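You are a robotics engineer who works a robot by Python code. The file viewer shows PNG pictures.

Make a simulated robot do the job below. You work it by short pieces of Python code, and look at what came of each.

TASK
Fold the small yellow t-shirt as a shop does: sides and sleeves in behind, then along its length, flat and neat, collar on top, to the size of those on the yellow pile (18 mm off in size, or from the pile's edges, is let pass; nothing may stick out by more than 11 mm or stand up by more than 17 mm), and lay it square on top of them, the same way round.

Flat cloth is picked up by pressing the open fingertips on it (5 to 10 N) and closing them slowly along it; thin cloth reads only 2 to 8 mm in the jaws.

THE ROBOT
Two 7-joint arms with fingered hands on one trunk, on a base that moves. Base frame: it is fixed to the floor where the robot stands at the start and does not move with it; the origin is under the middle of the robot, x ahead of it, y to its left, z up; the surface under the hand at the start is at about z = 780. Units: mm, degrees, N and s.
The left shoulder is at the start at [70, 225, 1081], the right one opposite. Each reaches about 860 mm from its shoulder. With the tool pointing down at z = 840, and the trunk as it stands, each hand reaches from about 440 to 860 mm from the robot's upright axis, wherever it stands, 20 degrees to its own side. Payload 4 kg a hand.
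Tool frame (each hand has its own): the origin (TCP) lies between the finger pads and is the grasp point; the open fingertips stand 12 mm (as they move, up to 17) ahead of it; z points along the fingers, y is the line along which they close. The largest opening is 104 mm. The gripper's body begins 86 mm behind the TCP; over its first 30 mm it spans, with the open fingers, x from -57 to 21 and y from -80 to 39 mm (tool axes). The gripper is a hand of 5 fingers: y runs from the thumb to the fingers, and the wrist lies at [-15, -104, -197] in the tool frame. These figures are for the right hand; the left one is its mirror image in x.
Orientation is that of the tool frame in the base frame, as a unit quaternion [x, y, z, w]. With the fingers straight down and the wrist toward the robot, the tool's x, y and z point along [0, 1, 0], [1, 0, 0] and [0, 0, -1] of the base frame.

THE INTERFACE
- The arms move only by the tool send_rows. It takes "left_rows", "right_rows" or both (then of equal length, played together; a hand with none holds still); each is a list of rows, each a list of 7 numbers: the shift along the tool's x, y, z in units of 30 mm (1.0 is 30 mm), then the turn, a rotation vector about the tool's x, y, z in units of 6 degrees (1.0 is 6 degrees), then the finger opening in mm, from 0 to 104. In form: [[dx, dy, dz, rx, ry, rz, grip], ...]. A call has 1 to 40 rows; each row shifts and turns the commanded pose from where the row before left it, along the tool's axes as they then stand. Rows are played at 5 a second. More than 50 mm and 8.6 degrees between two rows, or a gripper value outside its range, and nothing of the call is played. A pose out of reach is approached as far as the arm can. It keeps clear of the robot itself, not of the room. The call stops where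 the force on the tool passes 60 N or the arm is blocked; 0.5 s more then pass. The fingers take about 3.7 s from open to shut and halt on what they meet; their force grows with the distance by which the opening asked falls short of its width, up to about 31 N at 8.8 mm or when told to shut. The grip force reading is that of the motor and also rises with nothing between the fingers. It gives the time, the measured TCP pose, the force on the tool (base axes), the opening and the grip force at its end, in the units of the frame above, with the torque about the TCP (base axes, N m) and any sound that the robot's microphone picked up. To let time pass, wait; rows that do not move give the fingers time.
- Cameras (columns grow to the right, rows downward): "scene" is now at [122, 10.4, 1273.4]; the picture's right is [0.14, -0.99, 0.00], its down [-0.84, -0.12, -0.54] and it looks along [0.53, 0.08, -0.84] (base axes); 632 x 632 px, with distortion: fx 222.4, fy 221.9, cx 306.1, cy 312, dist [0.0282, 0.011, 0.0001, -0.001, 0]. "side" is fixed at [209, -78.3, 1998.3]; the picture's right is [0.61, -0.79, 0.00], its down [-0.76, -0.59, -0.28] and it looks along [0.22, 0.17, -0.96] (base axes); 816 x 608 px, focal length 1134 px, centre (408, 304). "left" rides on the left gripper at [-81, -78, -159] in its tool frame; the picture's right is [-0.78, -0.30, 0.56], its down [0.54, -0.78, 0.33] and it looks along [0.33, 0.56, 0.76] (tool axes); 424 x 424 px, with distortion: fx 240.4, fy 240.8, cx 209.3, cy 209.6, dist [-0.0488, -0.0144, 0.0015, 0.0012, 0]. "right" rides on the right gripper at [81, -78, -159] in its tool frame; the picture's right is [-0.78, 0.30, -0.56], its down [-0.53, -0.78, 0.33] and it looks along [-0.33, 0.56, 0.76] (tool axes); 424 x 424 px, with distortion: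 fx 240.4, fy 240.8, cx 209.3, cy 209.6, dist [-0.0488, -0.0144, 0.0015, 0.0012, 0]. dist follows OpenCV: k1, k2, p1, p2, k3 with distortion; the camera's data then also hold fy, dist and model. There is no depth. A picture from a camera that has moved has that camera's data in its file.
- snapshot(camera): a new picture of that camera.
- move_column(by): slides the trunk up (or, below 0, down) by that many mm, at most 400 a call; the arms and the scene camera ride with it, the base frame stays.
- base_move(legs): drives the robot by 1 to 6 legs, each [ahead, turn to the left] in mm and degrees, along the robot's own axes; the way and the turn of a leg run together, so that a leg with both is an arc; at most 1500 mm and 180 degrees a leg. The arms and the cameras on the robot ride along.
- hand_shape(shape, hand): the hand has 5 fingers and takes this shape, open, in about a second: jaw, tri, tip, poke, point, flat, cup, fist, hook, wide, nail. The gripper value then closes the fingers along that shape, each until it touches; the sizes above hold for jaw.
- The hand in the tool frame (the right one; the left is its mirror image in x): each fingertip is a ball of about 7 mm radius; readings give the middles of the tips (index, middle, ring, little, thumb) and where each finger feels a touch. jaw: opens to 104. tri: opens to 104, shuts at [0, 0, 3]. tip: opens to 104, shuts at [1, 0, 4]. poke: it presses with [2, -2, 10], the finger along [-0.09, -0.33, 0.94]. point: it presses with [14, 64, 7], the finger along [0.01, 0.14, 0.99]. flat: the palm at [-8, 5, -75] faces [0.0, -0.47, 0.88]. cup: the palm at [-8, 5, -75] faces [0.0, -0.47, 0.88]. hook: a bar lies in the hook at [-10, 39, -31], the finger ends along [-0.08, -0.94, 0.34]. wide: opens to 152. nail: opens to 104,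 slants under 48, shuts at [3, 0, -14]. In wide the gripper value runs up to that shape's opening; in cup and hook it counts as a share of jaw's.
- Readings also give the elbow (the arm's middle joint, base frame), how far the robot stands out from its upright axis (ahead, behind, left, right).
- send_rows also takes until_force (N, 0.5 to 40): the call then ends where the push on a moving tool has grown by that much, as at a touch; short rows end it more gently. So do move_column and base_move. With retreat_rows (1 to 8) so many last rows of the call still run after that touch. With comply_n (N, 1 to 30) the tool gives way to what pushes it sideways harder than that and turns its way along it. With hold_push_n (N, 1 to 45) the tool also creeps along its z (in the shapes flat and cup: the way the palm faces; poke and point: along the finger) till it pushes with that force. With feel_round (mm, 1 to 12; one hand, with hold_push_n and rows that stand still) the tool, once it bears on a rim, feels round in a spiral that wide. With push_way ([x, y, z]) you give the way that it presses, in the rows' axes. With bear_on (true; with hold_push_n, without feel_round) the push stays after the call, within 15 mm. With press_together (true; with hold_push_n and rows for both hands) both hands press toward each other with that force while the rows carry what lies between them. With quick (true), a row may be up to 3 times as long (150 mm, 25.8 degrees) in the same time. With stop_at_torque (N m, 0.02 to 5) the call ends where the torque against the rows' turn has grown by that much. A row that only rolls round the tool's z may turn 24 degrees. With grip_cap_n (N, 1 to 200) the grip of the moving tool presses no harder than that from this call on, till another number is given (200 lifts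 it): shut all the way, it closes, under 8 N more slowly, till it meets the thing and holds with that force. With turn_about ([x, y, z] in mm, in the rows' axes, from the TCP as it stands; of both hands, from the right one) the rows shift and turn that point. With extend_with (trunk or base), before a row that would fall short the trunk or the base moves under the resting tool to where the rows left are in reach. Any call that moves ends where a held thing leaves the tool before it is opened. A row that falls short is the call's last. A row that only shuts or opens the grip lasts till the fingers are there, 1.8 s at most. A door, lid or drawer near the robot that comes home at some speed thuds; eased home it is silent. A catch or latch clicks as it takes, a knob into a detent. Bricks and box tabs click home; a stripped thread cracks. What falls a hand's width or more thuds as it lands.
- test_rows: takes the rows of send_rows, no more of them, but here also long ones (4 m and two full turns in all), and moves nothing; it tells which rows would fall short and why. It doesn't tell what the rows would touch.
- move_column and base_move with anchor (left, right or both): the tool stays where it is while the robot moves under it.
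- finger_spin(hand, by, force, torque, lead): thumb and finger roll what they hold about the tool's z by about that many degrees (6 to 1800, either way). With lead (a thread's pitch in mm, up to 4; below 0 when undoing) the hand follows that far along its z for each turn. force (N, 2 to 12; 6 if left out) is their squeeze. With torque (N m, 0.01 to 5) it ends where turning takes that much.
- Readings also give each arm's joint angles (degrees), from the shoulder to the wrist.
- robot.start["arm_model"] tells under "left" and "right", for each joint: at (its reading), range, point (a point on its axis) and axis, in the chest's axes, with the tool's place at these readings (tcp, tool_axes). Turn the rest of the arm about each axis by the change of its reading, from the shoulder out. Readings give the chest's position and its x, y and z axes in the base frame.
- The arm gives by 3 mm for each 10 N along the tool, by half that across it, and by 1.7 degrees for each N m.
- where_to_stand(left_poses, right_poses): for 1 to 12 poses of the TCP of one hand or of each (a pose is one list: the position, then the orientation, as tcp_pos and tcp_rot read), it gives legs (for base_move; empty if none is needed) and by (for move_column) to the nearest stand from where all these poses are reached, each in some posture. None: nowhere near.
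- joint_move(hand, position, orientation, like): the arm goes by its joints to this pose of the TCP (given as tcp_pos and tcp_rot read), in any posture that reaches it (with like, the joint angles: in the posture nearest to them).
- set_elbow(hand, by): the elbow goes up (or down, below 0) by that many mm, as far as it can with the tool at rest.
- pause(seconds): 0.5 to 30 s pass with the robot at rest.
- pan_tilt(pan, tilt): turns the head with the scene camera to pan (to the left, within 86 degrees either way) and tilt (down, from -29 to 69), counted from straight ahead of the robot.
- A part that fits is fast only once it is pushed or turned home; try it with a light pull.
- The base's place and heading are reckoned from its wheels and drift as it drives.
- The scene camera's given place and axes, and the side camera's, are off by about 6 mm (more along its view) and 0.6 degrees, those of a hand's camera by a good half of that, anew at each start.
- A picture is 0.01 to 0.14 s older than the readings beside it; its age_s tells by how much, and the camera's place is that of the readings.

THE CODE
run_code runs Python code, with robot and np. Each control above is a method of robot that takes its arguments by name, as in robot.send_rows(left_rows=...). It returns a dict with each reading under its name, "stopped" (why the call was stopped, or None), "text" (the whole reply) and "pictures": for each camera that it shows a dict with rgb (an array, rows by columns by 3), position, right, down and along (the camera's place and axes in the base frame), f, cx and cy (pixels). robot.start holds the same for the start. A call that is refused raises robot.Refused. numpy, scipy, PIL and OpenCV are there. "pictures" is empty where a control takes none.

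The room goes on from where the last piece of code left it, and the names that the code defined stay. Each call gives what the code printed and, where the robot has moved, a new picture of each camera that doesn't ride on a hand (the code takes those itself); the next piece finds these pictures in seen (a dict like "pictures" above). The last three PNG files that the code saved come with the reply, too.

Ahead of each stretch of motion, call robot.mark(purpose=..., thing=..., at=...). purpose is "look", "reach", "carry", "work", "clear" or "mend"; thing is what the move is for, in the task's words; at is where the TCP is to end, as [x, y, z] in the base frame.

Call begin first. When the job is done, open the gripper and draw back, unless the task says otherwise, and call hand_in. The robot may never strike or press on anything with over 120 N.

Request:
begin()

```text
The code runs in /workdir/runs/start0.
clock: 0.0
left_tcp_pos: [490.3, 244.5, 1047.3]
left_tcp_rot: [0.707, 0.707, -0.001, -0.001]
left_contact_force: [0.0, 0.0, 0.0]
left_ft_torque: [0.0, 0.0, 0.0]
left_opening: 103.7
left_finger_force: 0.0
left_shape: jaw
left_fingertips: [[-6.5, 57.3, 3.3], [11.1, 59.0, 3.6], [28.0, 60.1, 0.9], [42.5, 57.1, -18.8], [0.1, -59.2, 1.2]]
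left_joint angles: [93.9, 59.6, -61.8, 119.5, 75.5, -96.9, 54.9]
left_elbow: [251.0, 501.0, 1103.0]
right_tcp_pos: [557.8, -208.1, 1029.4]
right_tcp_rot: [0.707, 0.707, 0.0, 0.0]
right_contact_force: [0.0, 0.0, 0.0]
right_ft_torque: [0.0, 0.0, 0.0]
right_opening: 103.7
right_finger_force: 0.2
right_shape: jaw
right_fingertips: [[7.1, 57.8, 3.5], [-10.0, 59.1, 4.5], [-27.9, 58.4, 0.0], [-43.3, 57.0, -19.0], [-0.8, -59.2, 2.2]]
right_joint angles: [89.7, 48.0, -62.6, 107.7, -113.5, 95.3, -127.3]
right_elbow: [304.0, -458.0, 1089.0]
trunk travel left (down, up): [-576.0, 364.0]
robot x, y, heading: [-0.2, -0.4, -0.2]
stands out: [630.0, 270.0, 580.0, 540.0]
chest position: [0.2, 0.1, 1080.9]
chest axes: [[1.0, 0.0, -0.0002], [0.0, 1.0, 0.0], [0.0002, 0.0, 1.0]]
head pan, tilt: [8.2, 57.6]
at 0 s; pictures: scene, side
```

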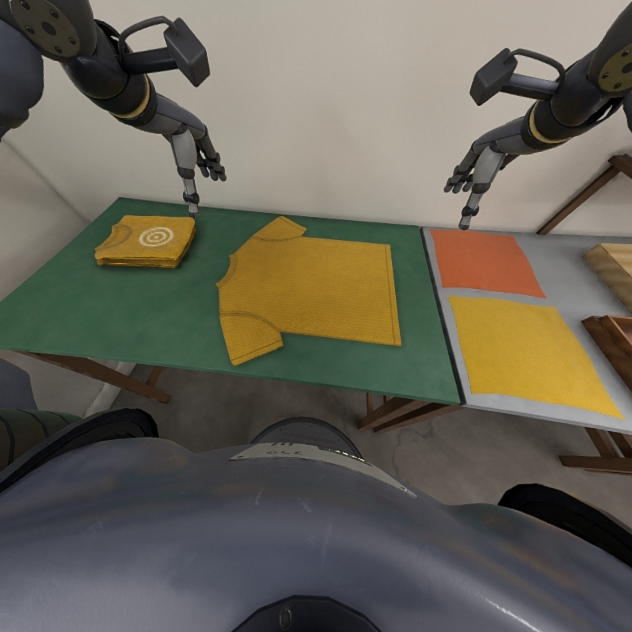

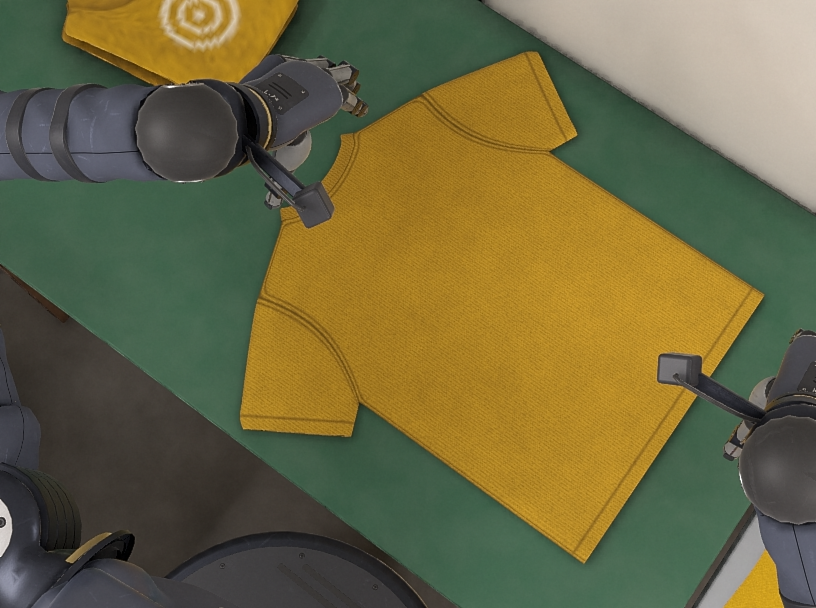

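```python
import numpy as np, cv2
from PIL import Image
print(robot.start.keys())
P=robot.start['pictures']
for k,v in P.items():
    print(k,{a:(b if a!='rgb' else b.shape) for a,b in v.items()})
print(robot.start['arm_model'])
pics={}
for c in ['left','right','scene','side']:
    r=robot.snapshot(camera=c)
    pics[c]=r['pictures'][c]
    print(c,{a:(b if a!='rgb' else b.shape) for a,b in pics[c].items()})
Image.fromarray(np.hstack([pics['left']['rgb'],pics['right']['rgb']])).resize((1696,848),Image.LANCZOS).save('hands.png')
Image.fromarray(pics['scene']['rgb'][180:400,70:430]).resize((1440,880),Image.LANCZOS).save('scene_z.png')
```

```text
dict_keys(['stopped', 'text', 'clock', 'left_tcp_pos', 'left_tcp_rot', 'left_contact_force', 'left_ft_torque', 'left_opening', 'left_finger_force', 'left_shape', 'left_fingertips', 'left_joint angles', 'left_elbow', 'right_tcp_pos', 'right_tcp_rot', 'right_contact_force', 'right_ft_torque', 'right_opening', 'right_finger_force', 'right_shape', 'right_fingertips', 'right_joint angles', 'right_elbow', 'trunk travel left (down, up)', 'robot x, y, heading', 'stands out', 'chest position', 'chest axes', 'head pan, tilt', 'pictures', 'arm_model'])
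scene {'position': array([ 122. ,   10.4, 1273.4]), 'right': array([ 0.1419, -0.9899,  0.    ]), 'down': array([-0.836 , -0.1198, -0.5355]), 'along': array([ 0.53  ,  0.076 , -0.8446]), 'f': 222.4, 'cx': 306.1, 'cy': 312.0, 'fy': 221.9, 'dist': array([ 0.0282,  0.011 ,  0.0001, -0.001 ,  0.    ]), 'model': 'radial', 'age_s': 0.039, 'rgb': (632, 632, 3)}
right {'position': array([ 478.2, -127.8, 1187.7]), 'right': array([ 0.2952, -0.7763,  0.557 ]), 'down': array([-0.7779, -0.5337, -0.3316]), 'along': array([ 0.5546, -0.3354, -0.7615]), 'f': 240.4, 'cx': 209.3, 'cy': 209.6, 'fy': 240.8, 'dist': array([-0.0488, -0.0144,  0.0015,  0.0012,  0.    ]), 'model': 'radial', 'age_s': 0.017, 'rgb': (424, 424, 3)}
left {'position': array([ 413.4,  162.9, 1206.9]), 'right': array([-0.2985, -0.7762, -0.5554]), 'down': array([-0.7764,  0.5359, -0.3317]), 'along': array([ 0.5551,  0.3322, -0.7626]), 'f': 240.4, 'cx': 209.3, 'cy': 209.6, 'fy': 240.8, 'dist': array([-0.0488, -0.0144,  0.0015,  0.0012,  0.    ]), 'model': 'radial', 'age_s': 0.039, 'rgb': (424, 424, 3)}
side {'position': array([ 209. ,  -78.3, 1998.3]), 'right': array([ 0.6113, -0.7914,  0.    ]), 'down': array([-0.7605, -0.5874, -0.2767]), 'along': array([ 0.2189,  0.1691, -0.961 ]), 'f': 1134.5, 'cx': 408.0, 'cy': 304.0, 'age_s': 0.052, 'rgb': (608, 816, 3)}
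{'left': {'at': [93.94, 59.61, -61.78, 119.45, 75.55, -96.89, 54.91], 'range': [[-66.0, 170.0], [-23.0, 147.0], [-147.0, 147.0], [2.0, 144.0], [-164.0, 164.0], [-115.0, 115.0], [-172.0, 172.0]], 'point': [[69.8, 155.0, 0.1], [69.8, 225.0, 0.1], [119.8, 310.4, 3.5], [250.9, 500.7, 22.1], [304.9, 430.8, 71.4], [385.8, 259.5, 164.0], [418.8, 259.5, 120.0]], 'axis': [[0.0, -1.0, 0.0], [-0.0689, 0.0, 0.9976], [-0.5047, -0.8626, -0.0349], [0.4677, -0.2392, -0.8509], [-0.3837, 0.8123, -0.4392], [-0.6544, -0.5748, -0.4914], [-0.6009, 0.0007, 0.7994]], 'slides': [False, False, False, False, False, False, False], 'tcp': [490.0, 244.4, -33.4], 'tool_axes': [[0.0005, 1.0, -0.0005], [1.0, -0.0005, -0.0012], [-0.0012, -0.0005, -1.0]]}, 'right': {'at': [89.69, 47.97, -62.59, 107.73, -113.47, 95.27, -127.28], 'range': [[-66.0, 170.0], [-23.0, 147.0], [-147.0, 147.0], [2.0, 144.0], [-164.0, 164.0], [-115.0, 115.0], [-172.0, 172.0]], 'point': [[69.8, -155.0, 0.1], [69.8, -225.0, 0.1], [136.1, -298.6, -0.3], [304.0, -458.3, 8.1], [363.1, -390.2, 54.0], [453.0, -223.2, 146.0], [486.1, -223.2, 102.1]], 'axis': [[0.0, -1.0, 0.0], [-0.0052, 0.0, -1.0], [0.6695, -0.7428, -0.0035], [-0.3373, -0.3082, 0.8895], [0.4266, 0.7923, 0.4362], [-0.6355, 0.6057, -0.4788], [0.6017, -0.0001, -0.7987]], 'slides': [False, False, False, False, False, False, False], 'tcp': [557.4, -208.2, -51.3], 'tool_axes': [[0.0001, 1.0, 0.0], [1.0, -0.0001, -0.0001], [-0.0001, 0.0, -1.0]]}}
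left {'position': array([ 413.4,  162.9, 1206.9]), 'right': array([-0.2985, -0.7762, -0.5554]), 'down': array([-0.7764,  0.5359, -0.3317]), 'along': array([ 0.5551,  0.3322, -0.7626]), 'f': 240.4, 'cx': 209.3, 'cy': 209.6, 'fy': 240.8, 'dist': array([-0.0488, -0.0144,  0.0015,  0.0012,  0.    ]), 'model': 'radial', 'age_s': 0.039, 'rgb': (424, 424, 3)}
right {'position': array([ 478.2, -127.8, 1187.7]), 'right': array([ 0.2952, -0.7763,  0.557 ]), 'down': array([-0.7779, -0.5337, -0.3316]), 'along': array([ 0.5546, -0.3354, -0.7615]), 'f': 240.4, 'cx': 209.3, 'cy': 209.6, 'fy': 240.8, 'dist': array([-0.0488, -0.0144,  0.0015,  0.0012,  0.    ]), 'model': 'radial', 'age_s': 0.017, 'rgb': (424, 424, 3)}
scene {'position': array([ 122. ,   10.4, 1273.4]), 'right': array([ 0.1419, -0.9899,  0.    ]), 'down': array([-0.836 , -0.1198, -0.5355]), 'along': array([ 0.53  ,  0.076 , -0.8446]), 'f': 222.4, 'cx': 306.1, 'cy': 312.0, 'fy': 221.9, 'dist': array([ 0.0282,  0.011 ,  0.0001, -0.001 ,  0.    ]), 'model': 'radial', 'age_s': 0.039, 'rgb': (632, 632, 3)}
side {'position': array([ 209. ,  -78.3, 1998.3]), 'right': array([ 0.6113, -0.7914,  0.    ]), 'down': array([-0.7605, -0.5874, -0.2767]), 'along': array([ 0.2189,  0.1691, -0.961 ]), 'f': 1134.5, 'cx': 408.0, 'cy': 304.0, 'age_s': 0.052, 'rgb': (608, 816, 3)}
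at 0 s; pictures: hands.png, scene_z.png
```

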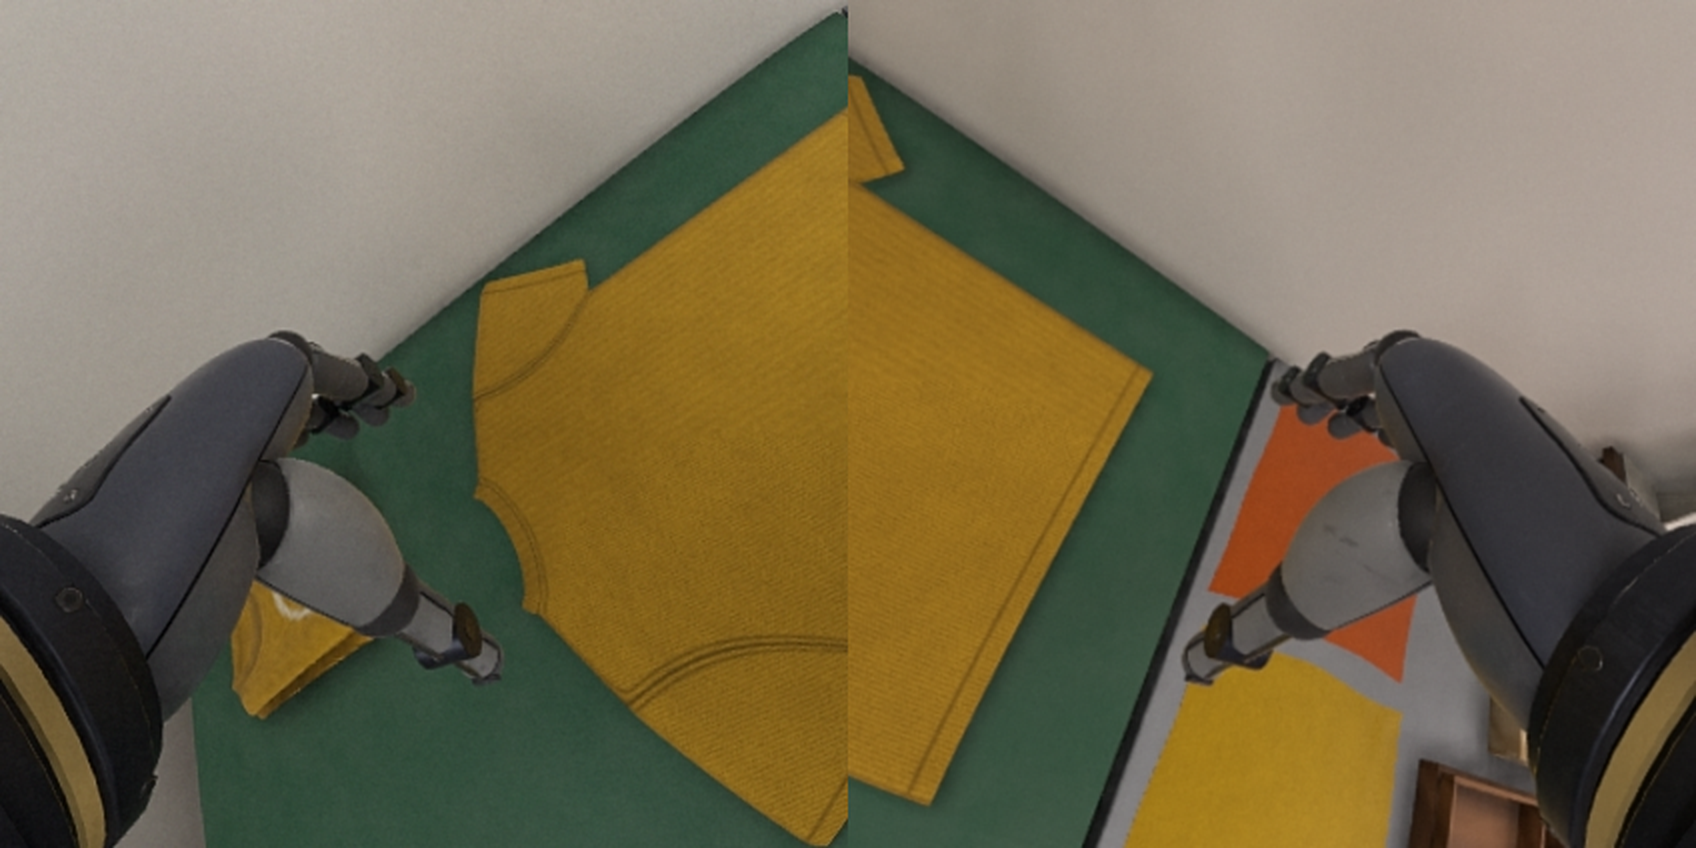

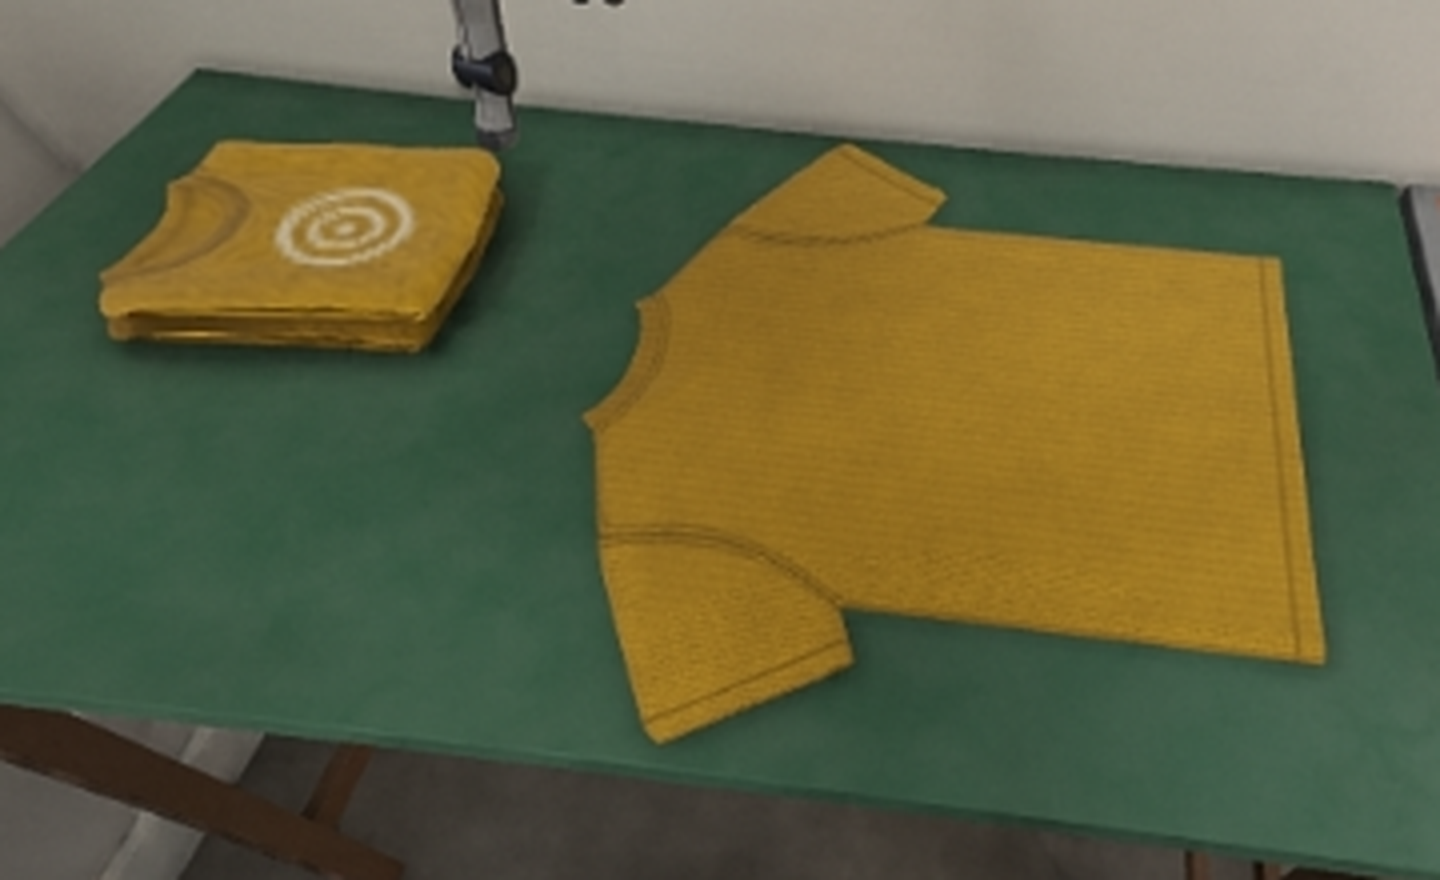

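```python
from scipy.spatial.transform import Rotation as Rot
def K(c): return np.array([[c['f'],0,c['cx']],[0,c.get('fy',c['f']),c['cy']],[0,0,1.]])
def Rc(c): 
    R=np.array([c['right'],c['down'],c['along']]); 
    u,s,vt=np.linalg.svd(R); return u@vt
def proj(c,X):
    X=np.asarray(X,float); sh=X.shape[:-1]
    Y=(X.reshape(-1,3)-c['position'])@Rc(c).T
    x=Y[:,0]/Y[:,2]; y=Y[:,1]/Y[:,2]
    d=c.get('dist',np.zeros(5)); r2=x*x+y*y
    k=1+d[0]*r2+d[1]*r2**2+d[4]*r2**3
    xd=x*k+2*d[2]*x*y+d[3]*(r2+2*x*x); yd=y*k+d[2]*(r2+2*y*y)+2*d[3]*x*y
    uv=np.stack([c['f']*xd+c['cx'],c.get('fy',c['f'])*yd+c['cy']],-1)
    uv[(Y[:,2]<=1)|(r2>3.2)]=-1e4
    return uv.reshape(sh+(2,))
def ray(c,uv):
    p=cv2.undistortPointsIter(np.array([[uv]],float),K(c),np.array(c.get('dist',np.zeros(5)),float),None,None,(3,100,1e-9))[0,0]
    d=Rc(c).T@np.array([p[0],p[1],1]); return d/np.linalg.norm(d)
def onz(c,uv,z):
    d=ray(c,uv); return c['position']+d*(z-c['position'][2])/d[2]
def tri(obs):
    A=np.zeros((3,3));b=np.zeros(3)
    for c,uv in obs:
        d=ray(c,uv);M=np.eye(3)-np.outer(d,d);A+=M;b+=M@c['position']
    X=np.linalg.solve(A,b)
    return X,[np.round(proj(c,X)-uv,1) for c,uv in obs]
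def ortho(c,z,xr=(250,850),yr=(-280,720),s=1.5,grid=50,name=None):
    xs=np.arange(xr[1],xr[0],-1/s); ys=np.arange(yr[1],yr[0],-1/s)
    Yg,Xg=np.meshgrid(ys,xs)
    uv=proj(c,np.stack([Xg,Yg,np.full_like(Xg,z)],-1)).astype(np.float32)
    im=cv2.remap(c['rgb'],uv[...,0],uv[...,1],cv2.INTER_CUBIC)
    if grid:
        ov=im.copy()
        for x in range(int(np.ceil(xr[0]/grid)*grid),int(xr[1])+1,grid):
            r=int(round((xr[1]-x)*s)); cv2.line(ov,(0,r),(im.shape[1],r),(255,255,255),1); cv2.putText(im,str(x),(2,r-2),0,0.45,(255,255,255),1);cv2.putText(ov,str(x),(2,r-2),0,0.45,(255,255,255),1)
        for y in range(int(np.ceil(yr[0]/grid)*grid),int(yr[1])+1,grid):
            q=int(round((yr[1]-y)*s)); cv2.line(ov,(q,0),(q,im.shape[0]),(255,255,255),1); cv2.putText(im,str(y),(q+2,12),0,0.45,(255,255,255),1);cv2.putText(ov,str(y),(q+2,12),0,0.45,(255,255,255),1)
        im=cv2.addWeighted(im,0.75,ov,0.25,0)
    if name: Image.fromarray(im).save(name)
    return im
ortho(pics['scene'],780,name='o_scene.png');ortho(pics['side'],780,name='o_side.png')
a=ortho(pics['left'],780,s=1);b=ortho(pics['right'],780,s=1)
Image.fromarray(np.vstack([a,b])).save('o_h.png')
```

```text
at 0 s; pictures: o_scene.png, o_side.png, o_h.png
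```

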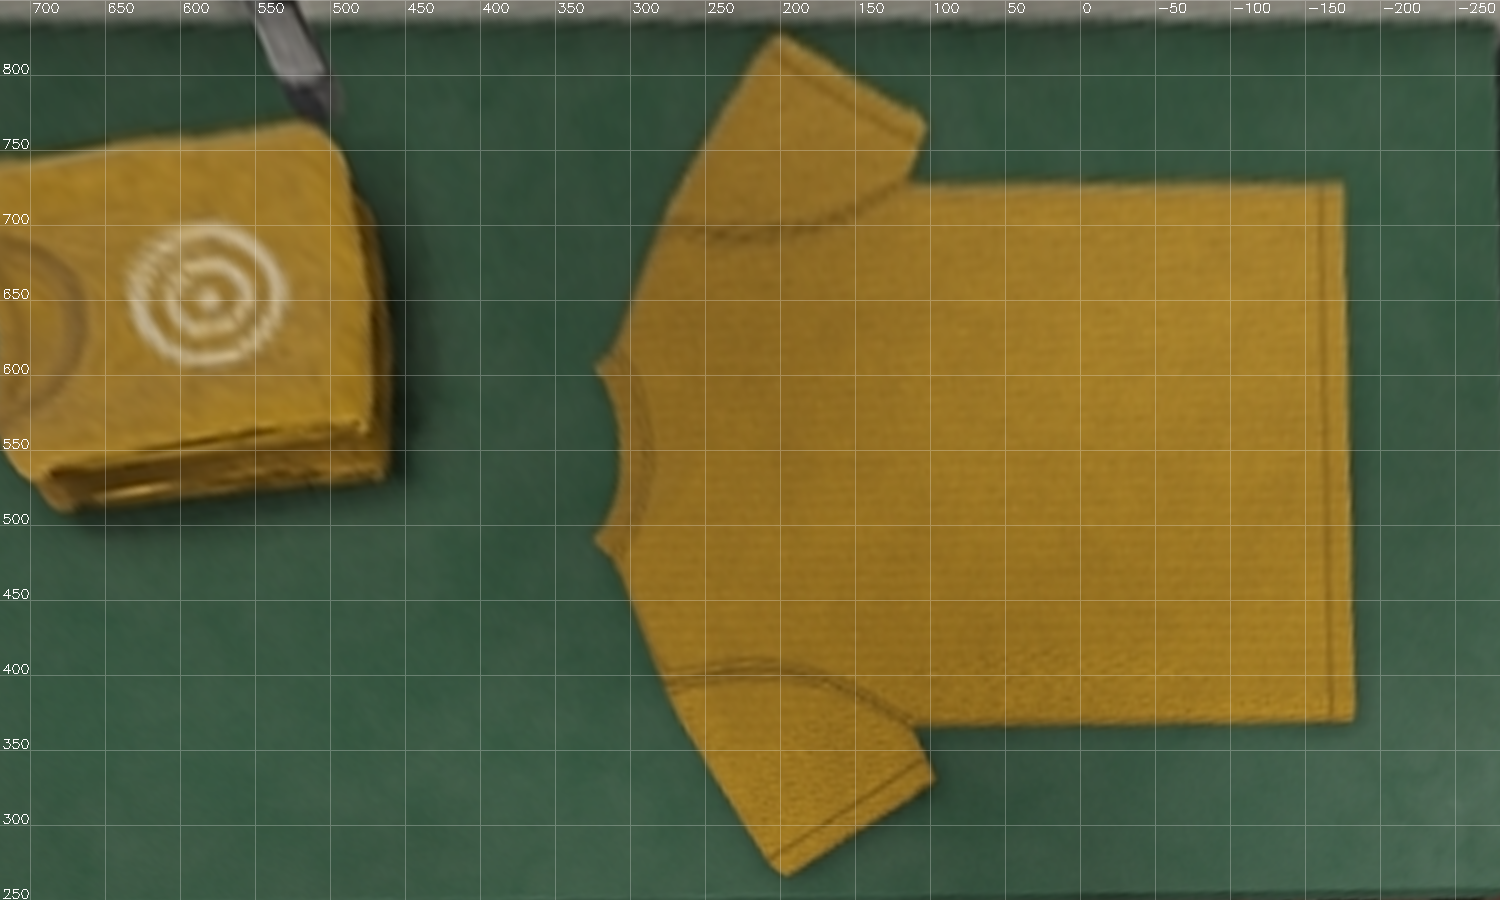

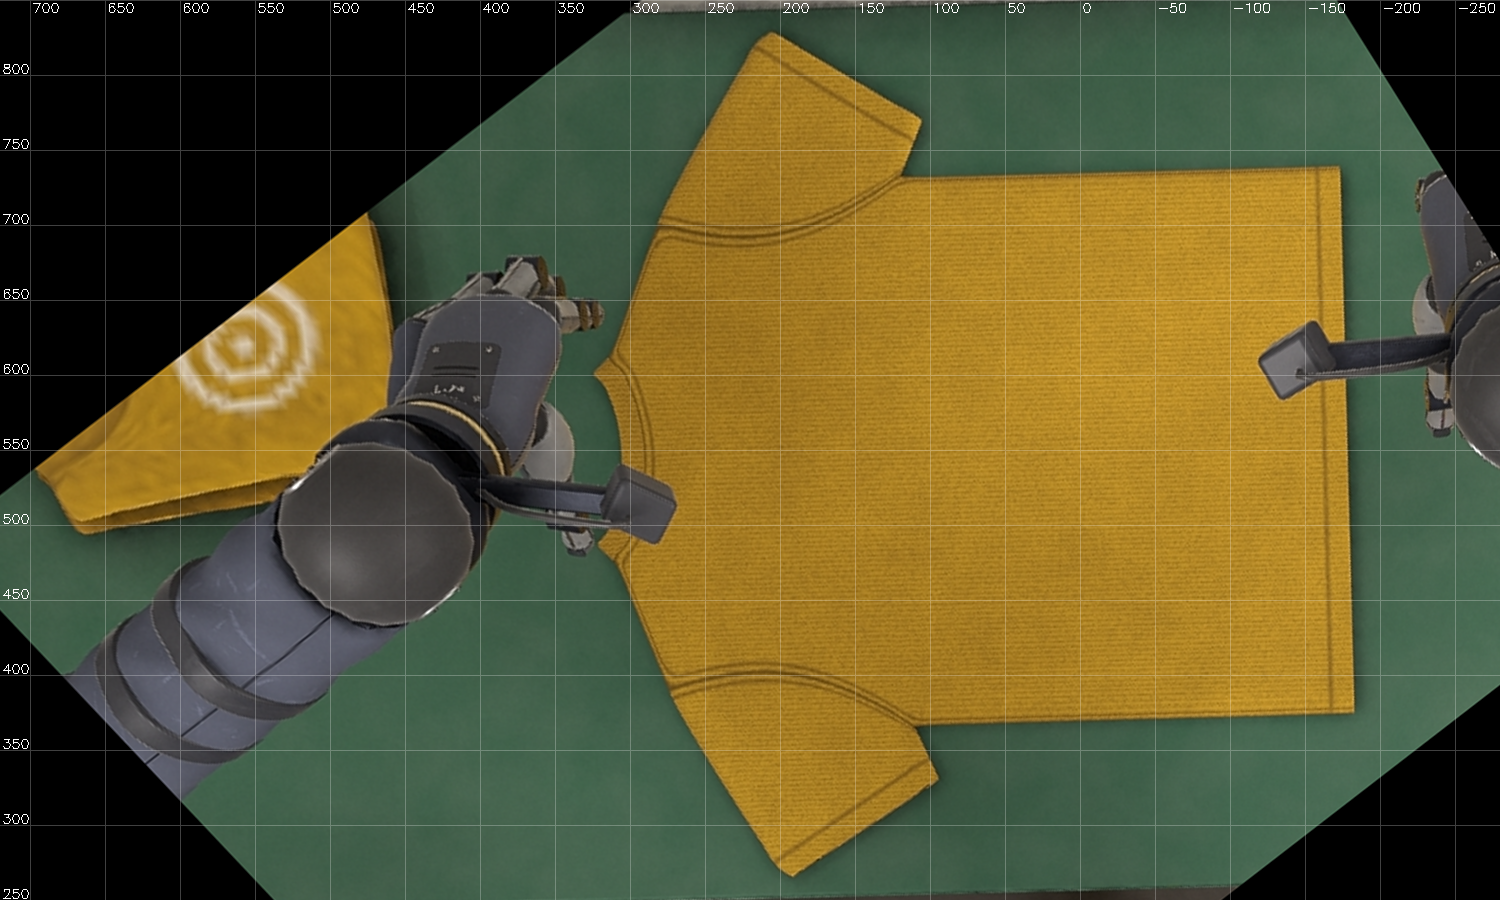

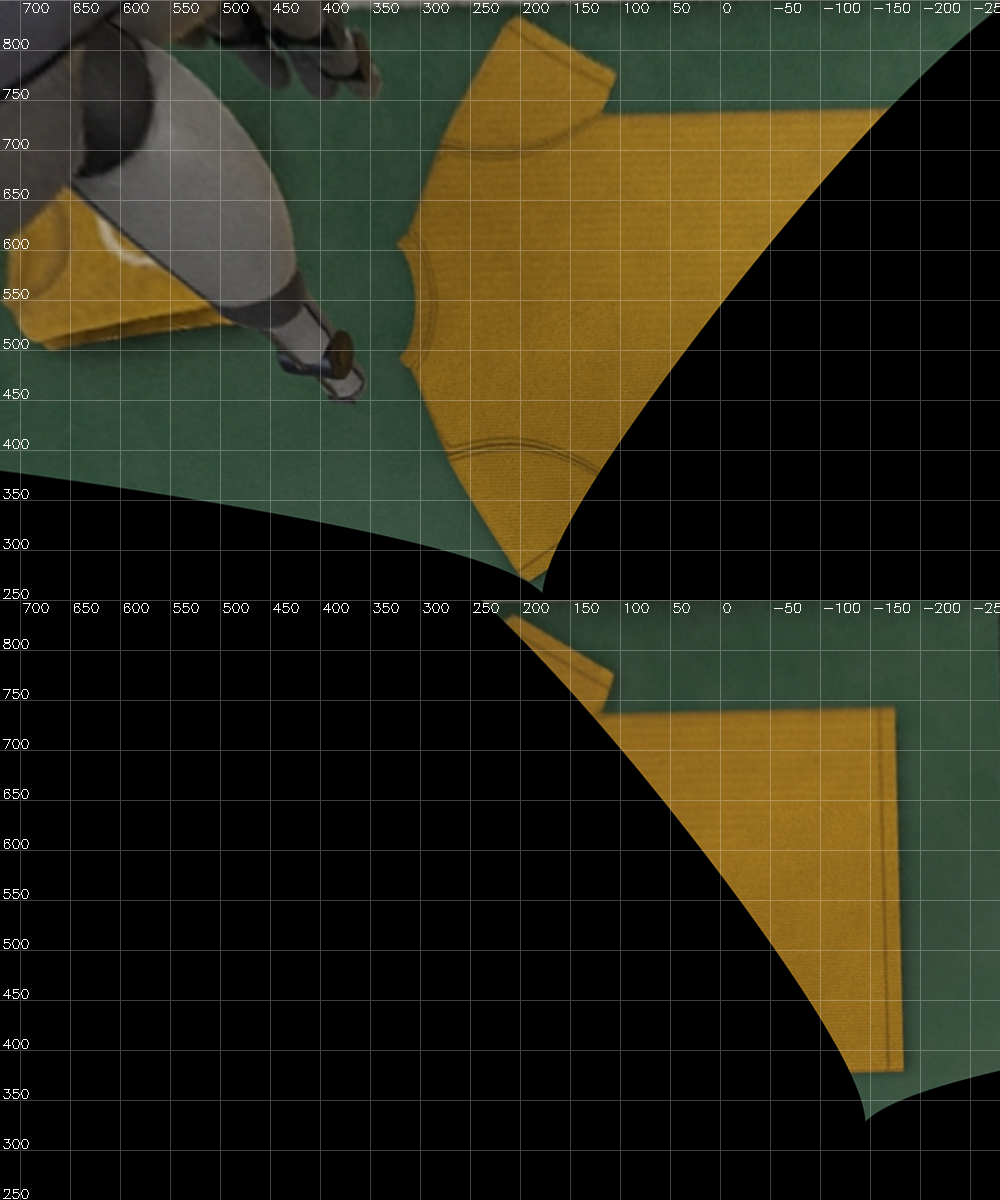

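```python
def crop(c,x0,y0,x1,y1,s,name=None,step=10):
    im=cv2.resize(c['rgb'][y0:y1,x0:x1],None,fx=s,fy=s,interpolation=cv2.INTER_CUBIC)
    for u in range(int(np.ceil(x0/step)*step),x1,step):
        q=int((u-x0+0.5)*s); cv2.line(im,(q,0),(q,8),(255,255,255),1); cv2.putText(im,str(u),(q-10,20),0,0.38,(255,255,255),1)
    for v in range(int(np.ceil(y0/step)*step),y1,step):
        q=int((v-y0+0.5)*s); cv2.line(im,(0,q),(8,q),(255,255,255),1); cv2.putText(im,str(v),(10,q+4),0,0.38,(255,255,255),1)
    if name: Image.fromarray(im).save(name)
    return im
def avg(cam,n=6):
    L=[robot.snapshot(camera=cam)['pictures'][cam] for i in range(n)]
    c=dict(L[-1]); c['rgb']=np.mean([l['rgb'].astype(float) for l in L],0).round().astype(np.uint8); return c
A0={c:avg(c) for c in ['scene','side','left','right']}
crop(A0['scene'],85,200,205,280,12,'p1.png')
crop(A0['side'],50,0,320,110,5,'p2.png',step=20)
crop(A0['left'],100,280,200,370,10,'p3.png')
```

```text
at 0 s; pictures: p1.png, p2.png, p3.png
```

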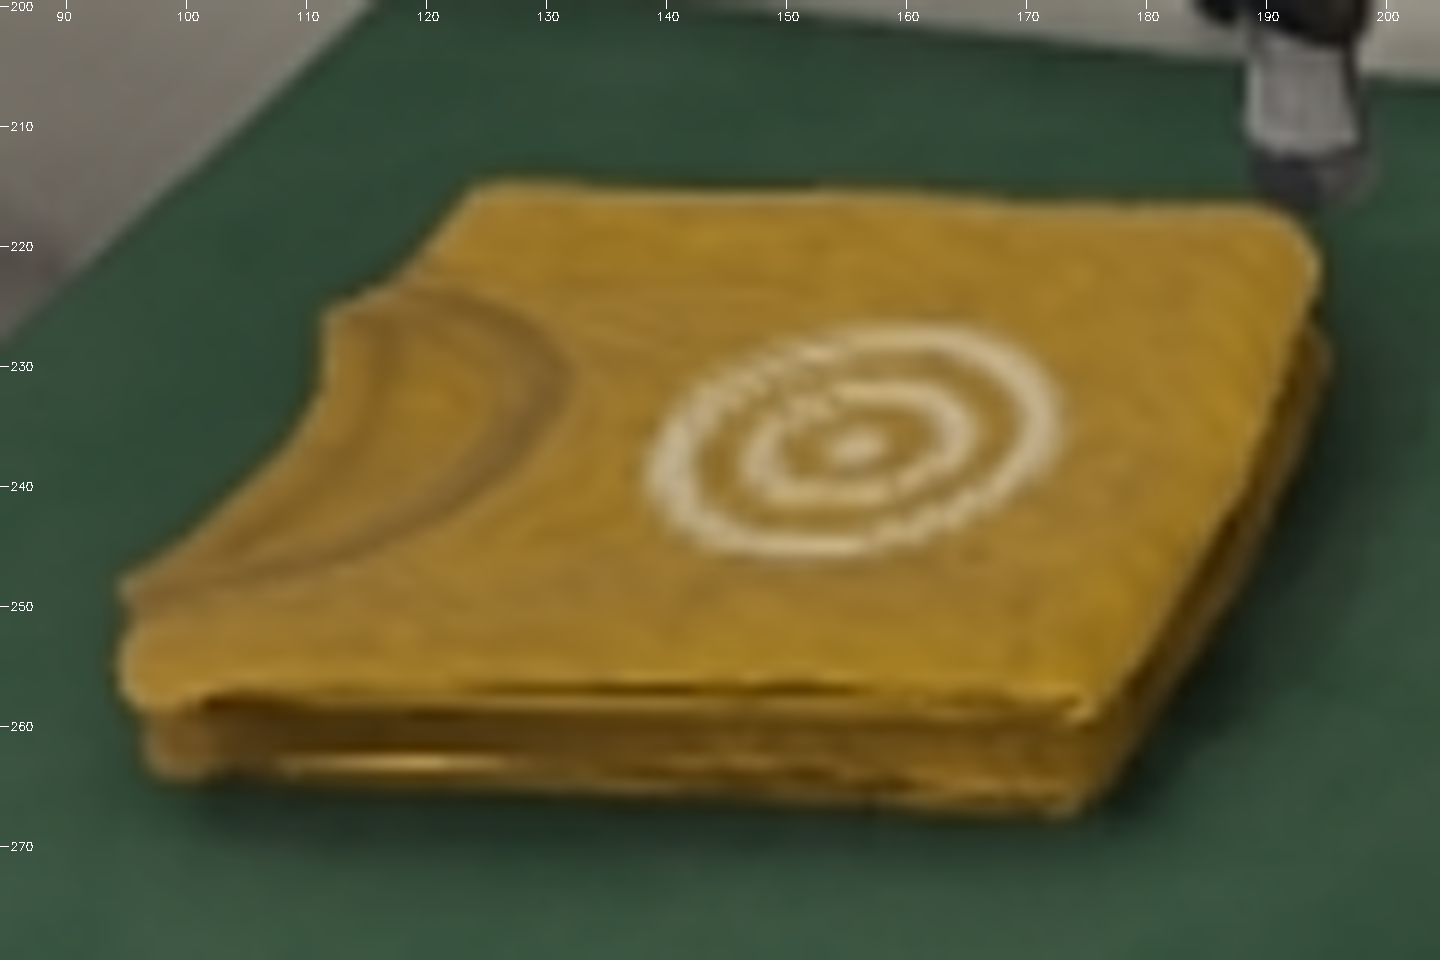

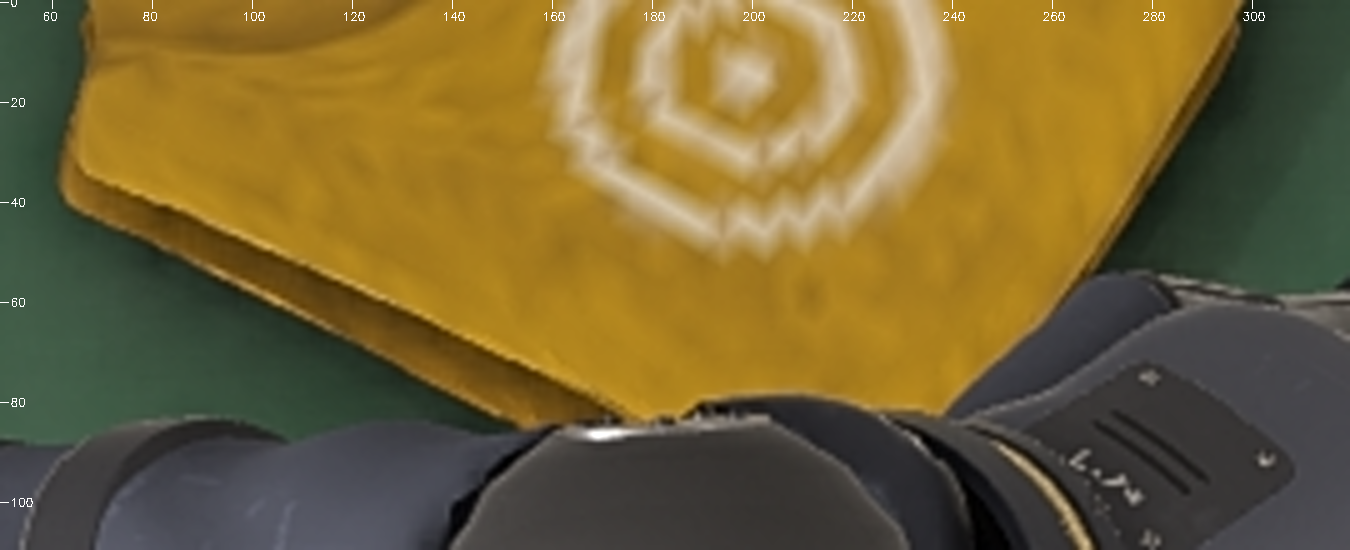

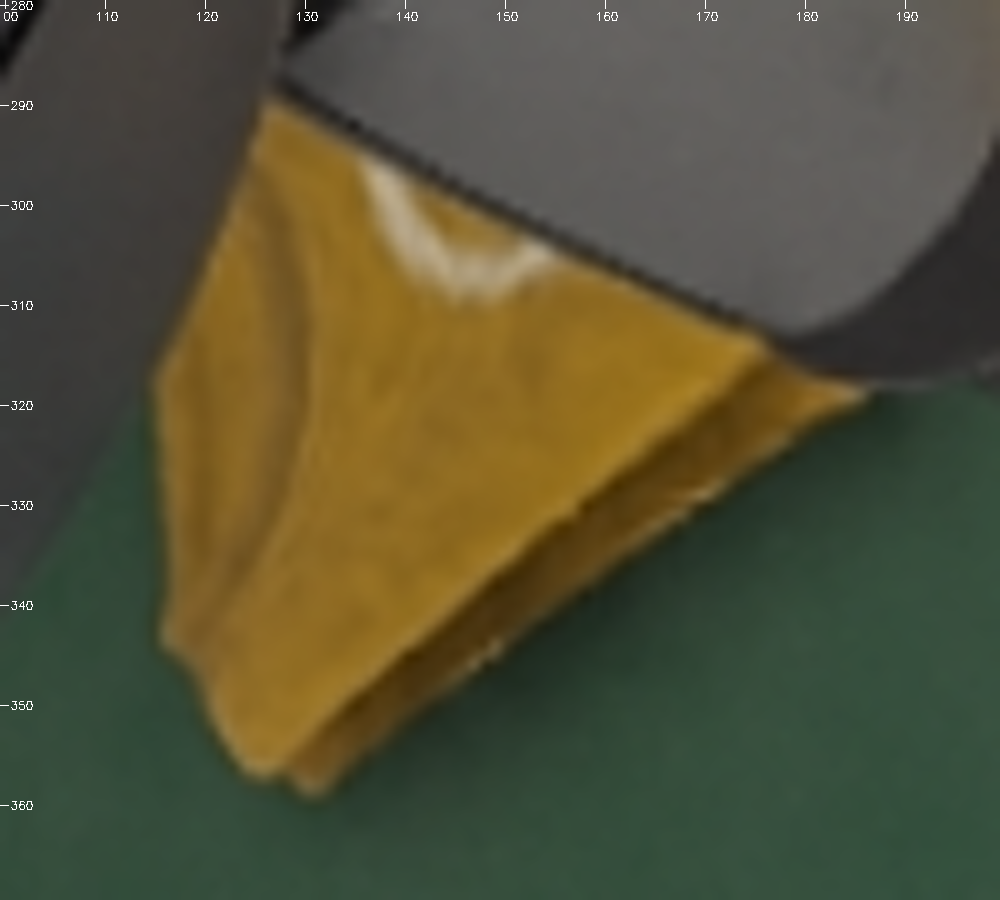

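```python
from scipy.optimize import least_squares
def o2w(p,s,z=780): return np.array([850-p[1]/s,720-p[0]/s,z])
obs={'scene':dict(hf=(1343,183),hn=(1355,720),af=(908,184),an=(913,726),lf=(926,125),ln=(936,779),tf=(779,33),tn=(786,877),cf=(595,367),cn=(593,539)),
'side':dict(hf=(1340,166),hn=(1355,712),af=(902,177),an=(917,726),lf=(921,121),ln=(938,778),tf=(771,32),tn=(793,877),cf=(594,373),cn=(598,545)),
'left':dict(af=(602,114),lf=(616,73),tf=(516,16),cf=(397,243),cn=(399,358),tn=(527,582)),
'right':dict(hf=(895,107),hn=(904,471),af=(602,114),lf=(613,74),tf=(515,15))}
UV={c:{k:proj(A0[c],o2w(p,1.5 if c in('scene','side') else 1)) for k,p in o.items()} for c,o in obs.items()}
UV['scene']['dot']=np.array([155.6,236.6]);UV['side']['dot']=np.array([198.5,14.5])
UV['scene']['pc']=np.array([94.3,248.6]);UV['left']['pc']=np.array([115.6,343.3])
names=list(obs['scene'].keys()); cams=list(obs.keys())
def adj(c,p):
    c=dict(c); R=Rc(c); Rn=Rot.from_rotvec(np.radians(p[3:])).as_matrix()@R
    c['position']=c['position']+R.T@p[:3]; c['right'],c['down'],c['along']=Rn; return c
def unpack(v):
    C={c:adj(A0[c],v[6*i:6*i+6]) for i,c in enumerate(cams)}
    z=v[24]; Pn={n:np.array([v[25+2*i],v[26+2*i],z]) for i,n in enumerate(names)}
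    Pn['dot']=v[45:48];Pn['pc']=v[48:51]
    return C,Pn
def res(v):
    C,Pn=unpack(v); r=[]
    for i,c in enumerate(cams):
        sg=1 if c in('scene','side') else 0.55
        r+=list(v[6*i:6*i+3]/(np.array([3,3,5])*sg))+list(v[6*i+3:6*i+6]/(0.35*sg))
        for k,uv in UV[c].items(): r+=list((proj(C[c],Pn[k])-uv)/(0.45 if c!='side' else 0.8))
    r.append((v[24]-783)/5)
    return np.array(r)
v0=np.r_[np.zeros(24),783,np.concatenate([o2w(obs['side'][n],1.5)[:2] for n in names]),600,530,820,520,680,820]
sol=least_squares(res,v0); C0,Pn=unpack(sol.x)
CAL={c:sol.x[6*i:6*i+6] for i,c in enumerate(cams)}
print(sol.cost,{c:np.round(p,2) for c,p in CAL.items()})
for k,p in Pn.items(): print(k,np.round(p,1))
zt=Pn['dot'][2]
a=ortho(C0['scene'],zt,xr=(450,760),yr=(400,730),s=2.2);b=ortho(C0['side'],zt,xr=(450,760),yr=(400,730),s=2.2)
Image.fromarray(np.hstack([a,b])).save('pile.png')
```

```text
11.133434281868386 {'scene': array([-1.32, -0.24,  3.36, -0.46, -0.25,  0.69]), 'side': array([ 0.57, -0.77, -1.29, -0.11, -0.08, -0.23]), 'left': array([ 0.4 , -0.13, -0.27,  0.04,  0.08, -0.01]), 'right': array([ 0.06,  0.19, -1.24,  0.08, -0.  , -0.03])}
hf [ 741.2 -174.8  781.8]
hn [ 377.8 -183.5  781.8]
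af [734.9 117.7 781.8]
an [369.6 109.3 781.8]
lf [773.9 105.3 781.8]
ln [334.8  94.8 781.8]
tf [833.  204.1 781.8]
tn [268.7 192.6 781.8]
cf [606.1 323.  781.8]
cn [491.3 321.2 781.8]
dot [614.4 541.4 813.4]
pc [541.1 686.3 805.9]
at 0 s; pictures: pile.png
```

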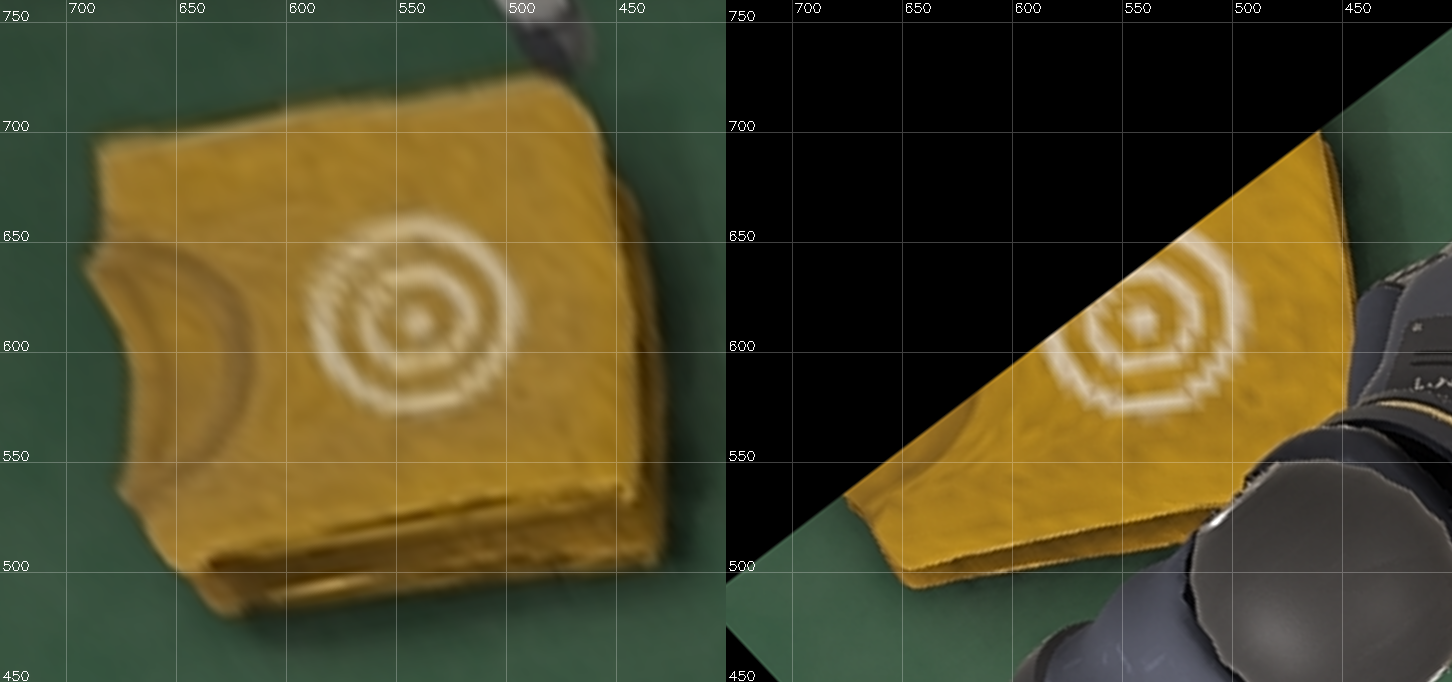

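```python
AM=robot.start['arm_model']
S=dict(robot.start)
R0=np.array([[0,1,0],[1,0,0],[0,0,-1.]]).T
def ori(yaw=0,pitch=0,roll=0):
    # pitch>0: fingertips point along +tool y (forward); roll about tool y
    return Rot.from_euler('z',yaw,degrees=True).as_matrix()@Rot.from_euler('y',-pitch,degrees=True).as_matrix()@Rot.from_euler('x',roll,degrees=True).as_matrix()@R0
def cur(h): return np.array(S[h+'_tcp_pos'],float),Rot.from_quat(S[h+'_tcp_rot']).as_matrix()
def mkrows(p,R,W):
    rows=[]
    for q,Q,g in W:
        d=R.T@(np.array(q,float)-p)/30; w=np.degrees(Rot.from_matrix(R.T@Q).as_rotvec())/6
        rows.append([float(x) for x in list(d)+list(w)+[g]]); p=np.array(q,float);R=Q
    return rows
def fk(h,q):
    m=AM[h]; R=np.eye(3);t=np.zeros(3);pts=[];axs=[]
    for i in range(7):
        a=np.array(m['axis'][i]);a=a/np.linalg.norm(a);p=np.array(m['point'][i])
        pts.append(R@p+t);axs.append(R@a)
        Ri=Rot.from_rotvec(a*np.radians(q[i]-m['at'][i])).as_matrix()
        t=t+R@(p-Ri@p);R=R@Ri
    return R@np.array(m['tcp'])+t,R@np.array(m['tool_axes']).T,np.array(pts),np.array(axs)
def test(lw=None,rw=None):
    kw={}
    if lw: kw['left_rows']=mkrows(*cur('left'),lw)
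    if rw: kw['right_rows']=mkrows(*cur('right'),rw)
    r=robot.test_rows(**kw); return r
for yl in (0,-30,-60):
    r=test(lw=[([295,190,860],ori(yl),30),([295,190,792],ori(yl),30)]); print(yl,r['text'])
r=test(rw=[([400,-163,860],ori(0),30),([400,-163,792],ori(0),30)]); print(r['text'])
print(r.keys())
r=test(lw=[([805,200,860],ori(0),30),([805,200,792],ori(0),30)],rw=[([720,-155,860],ori(0),30),([720,-155,792],ori(0),30)]); print(r['text'])
Image.fromarray(cv2.resize(A0['scene']['rgb'],None,fx=2.2,fy=2.2,interpolation=cv2.INTER_CUBIC)).save('sc.png')
```

```text
0 left hand would fall short: row 1, 2 (row 1: joint 4 at its end (1 is at the shoulder); short by 146.0 mm and 0.0 degrees; the last pose is in reach with the trunk moved by 150.0 mm; with extend_with the robot looks for a place from which the rows are in reach)
left fingertips at the last pose, as now bent (base frame): [[353.0, 184.0, 789.0], [354.0, 201.0, 788.0], [355.0, 218.0, 792.0], [352.0, 233.0, 811.0], [236.0, 190.0, 790.0]]
-30 left hand would fall short: row 1, 2 (row 1: joint 4 at its end (1 is at the shoulder); short by 136.0 mm and 15.0 degrees; the last pose is in reach with the trunk moved by 100.0 mm; with extend_with the robot looks for a place from which the rows are in reach)
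left fingertips at the last pose, as now bent (base frame): [[342.0, 156.0, 789.0], [352.0, 170.0, 788.0], [361.0, 184.0, 792.0], [366.0, 199.0, 811.0], [244.0, 219.0, 790.0]]
-60 left hand would fall short: row 1, 2 (row 1: joint 4 at its end (1 is at the shoulder); short by 100.0 mm and 21.0 degrees; the last pose is in reach with the trunk moved by 50.0 mm; with extend_with the robot looks for a place from which the rows are in reach)
left fingertips at the last pose, as now bent (base frame): [[319.0, 137.0, 789.0], [334.0, 144.0, 788.0], [349.0, 152.0, 792.0], [361.0, 162.0, 811.0], [266.0, 241.0, 790.0]]
right hand would fall short: row 1 (row 1: joint 4 at its end (1 is at the shoulder); short by 9.0 mm and 0.0 degrees; another posture of the arm reaches the last pose; with extend_with the robot looks for a place from which the rows are in reach)
right fingertips at the last pose, as now bent (base frame): [[458.0, -157.0, 789.0], [459.0, -174.0, 788.0], [459.0, -191.0, 792.0], [457.0, -206.0, 811.0], [341.0, -163.0, 790.0]]
dict_keys(['stopped', 'text', 'right hand would fall short', 'right fingertips at the last pose, as now bent (base frame)', 'pictures'])
every row is in reach
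left fingertips at the last pose, as now bent (base frame): [[863.0, 194.0, 790.0], [864.0, 211.0, 789.0], [865.0, 228.0, 793.0], [862.0, 243.0, 812.0], [746.0, 200.0, 791.0]]
right fingertips at the last pose, as now bent (base frame): [[778.0, -149.0, 789.0], [779.0, -166.0, 788.0], [779.0, -183.0, 792.0], [777.0, -198.0, 811.0], [661.0, -155.0, 790.0]]
at 0 s; pictures: scene, side, sc.png
```

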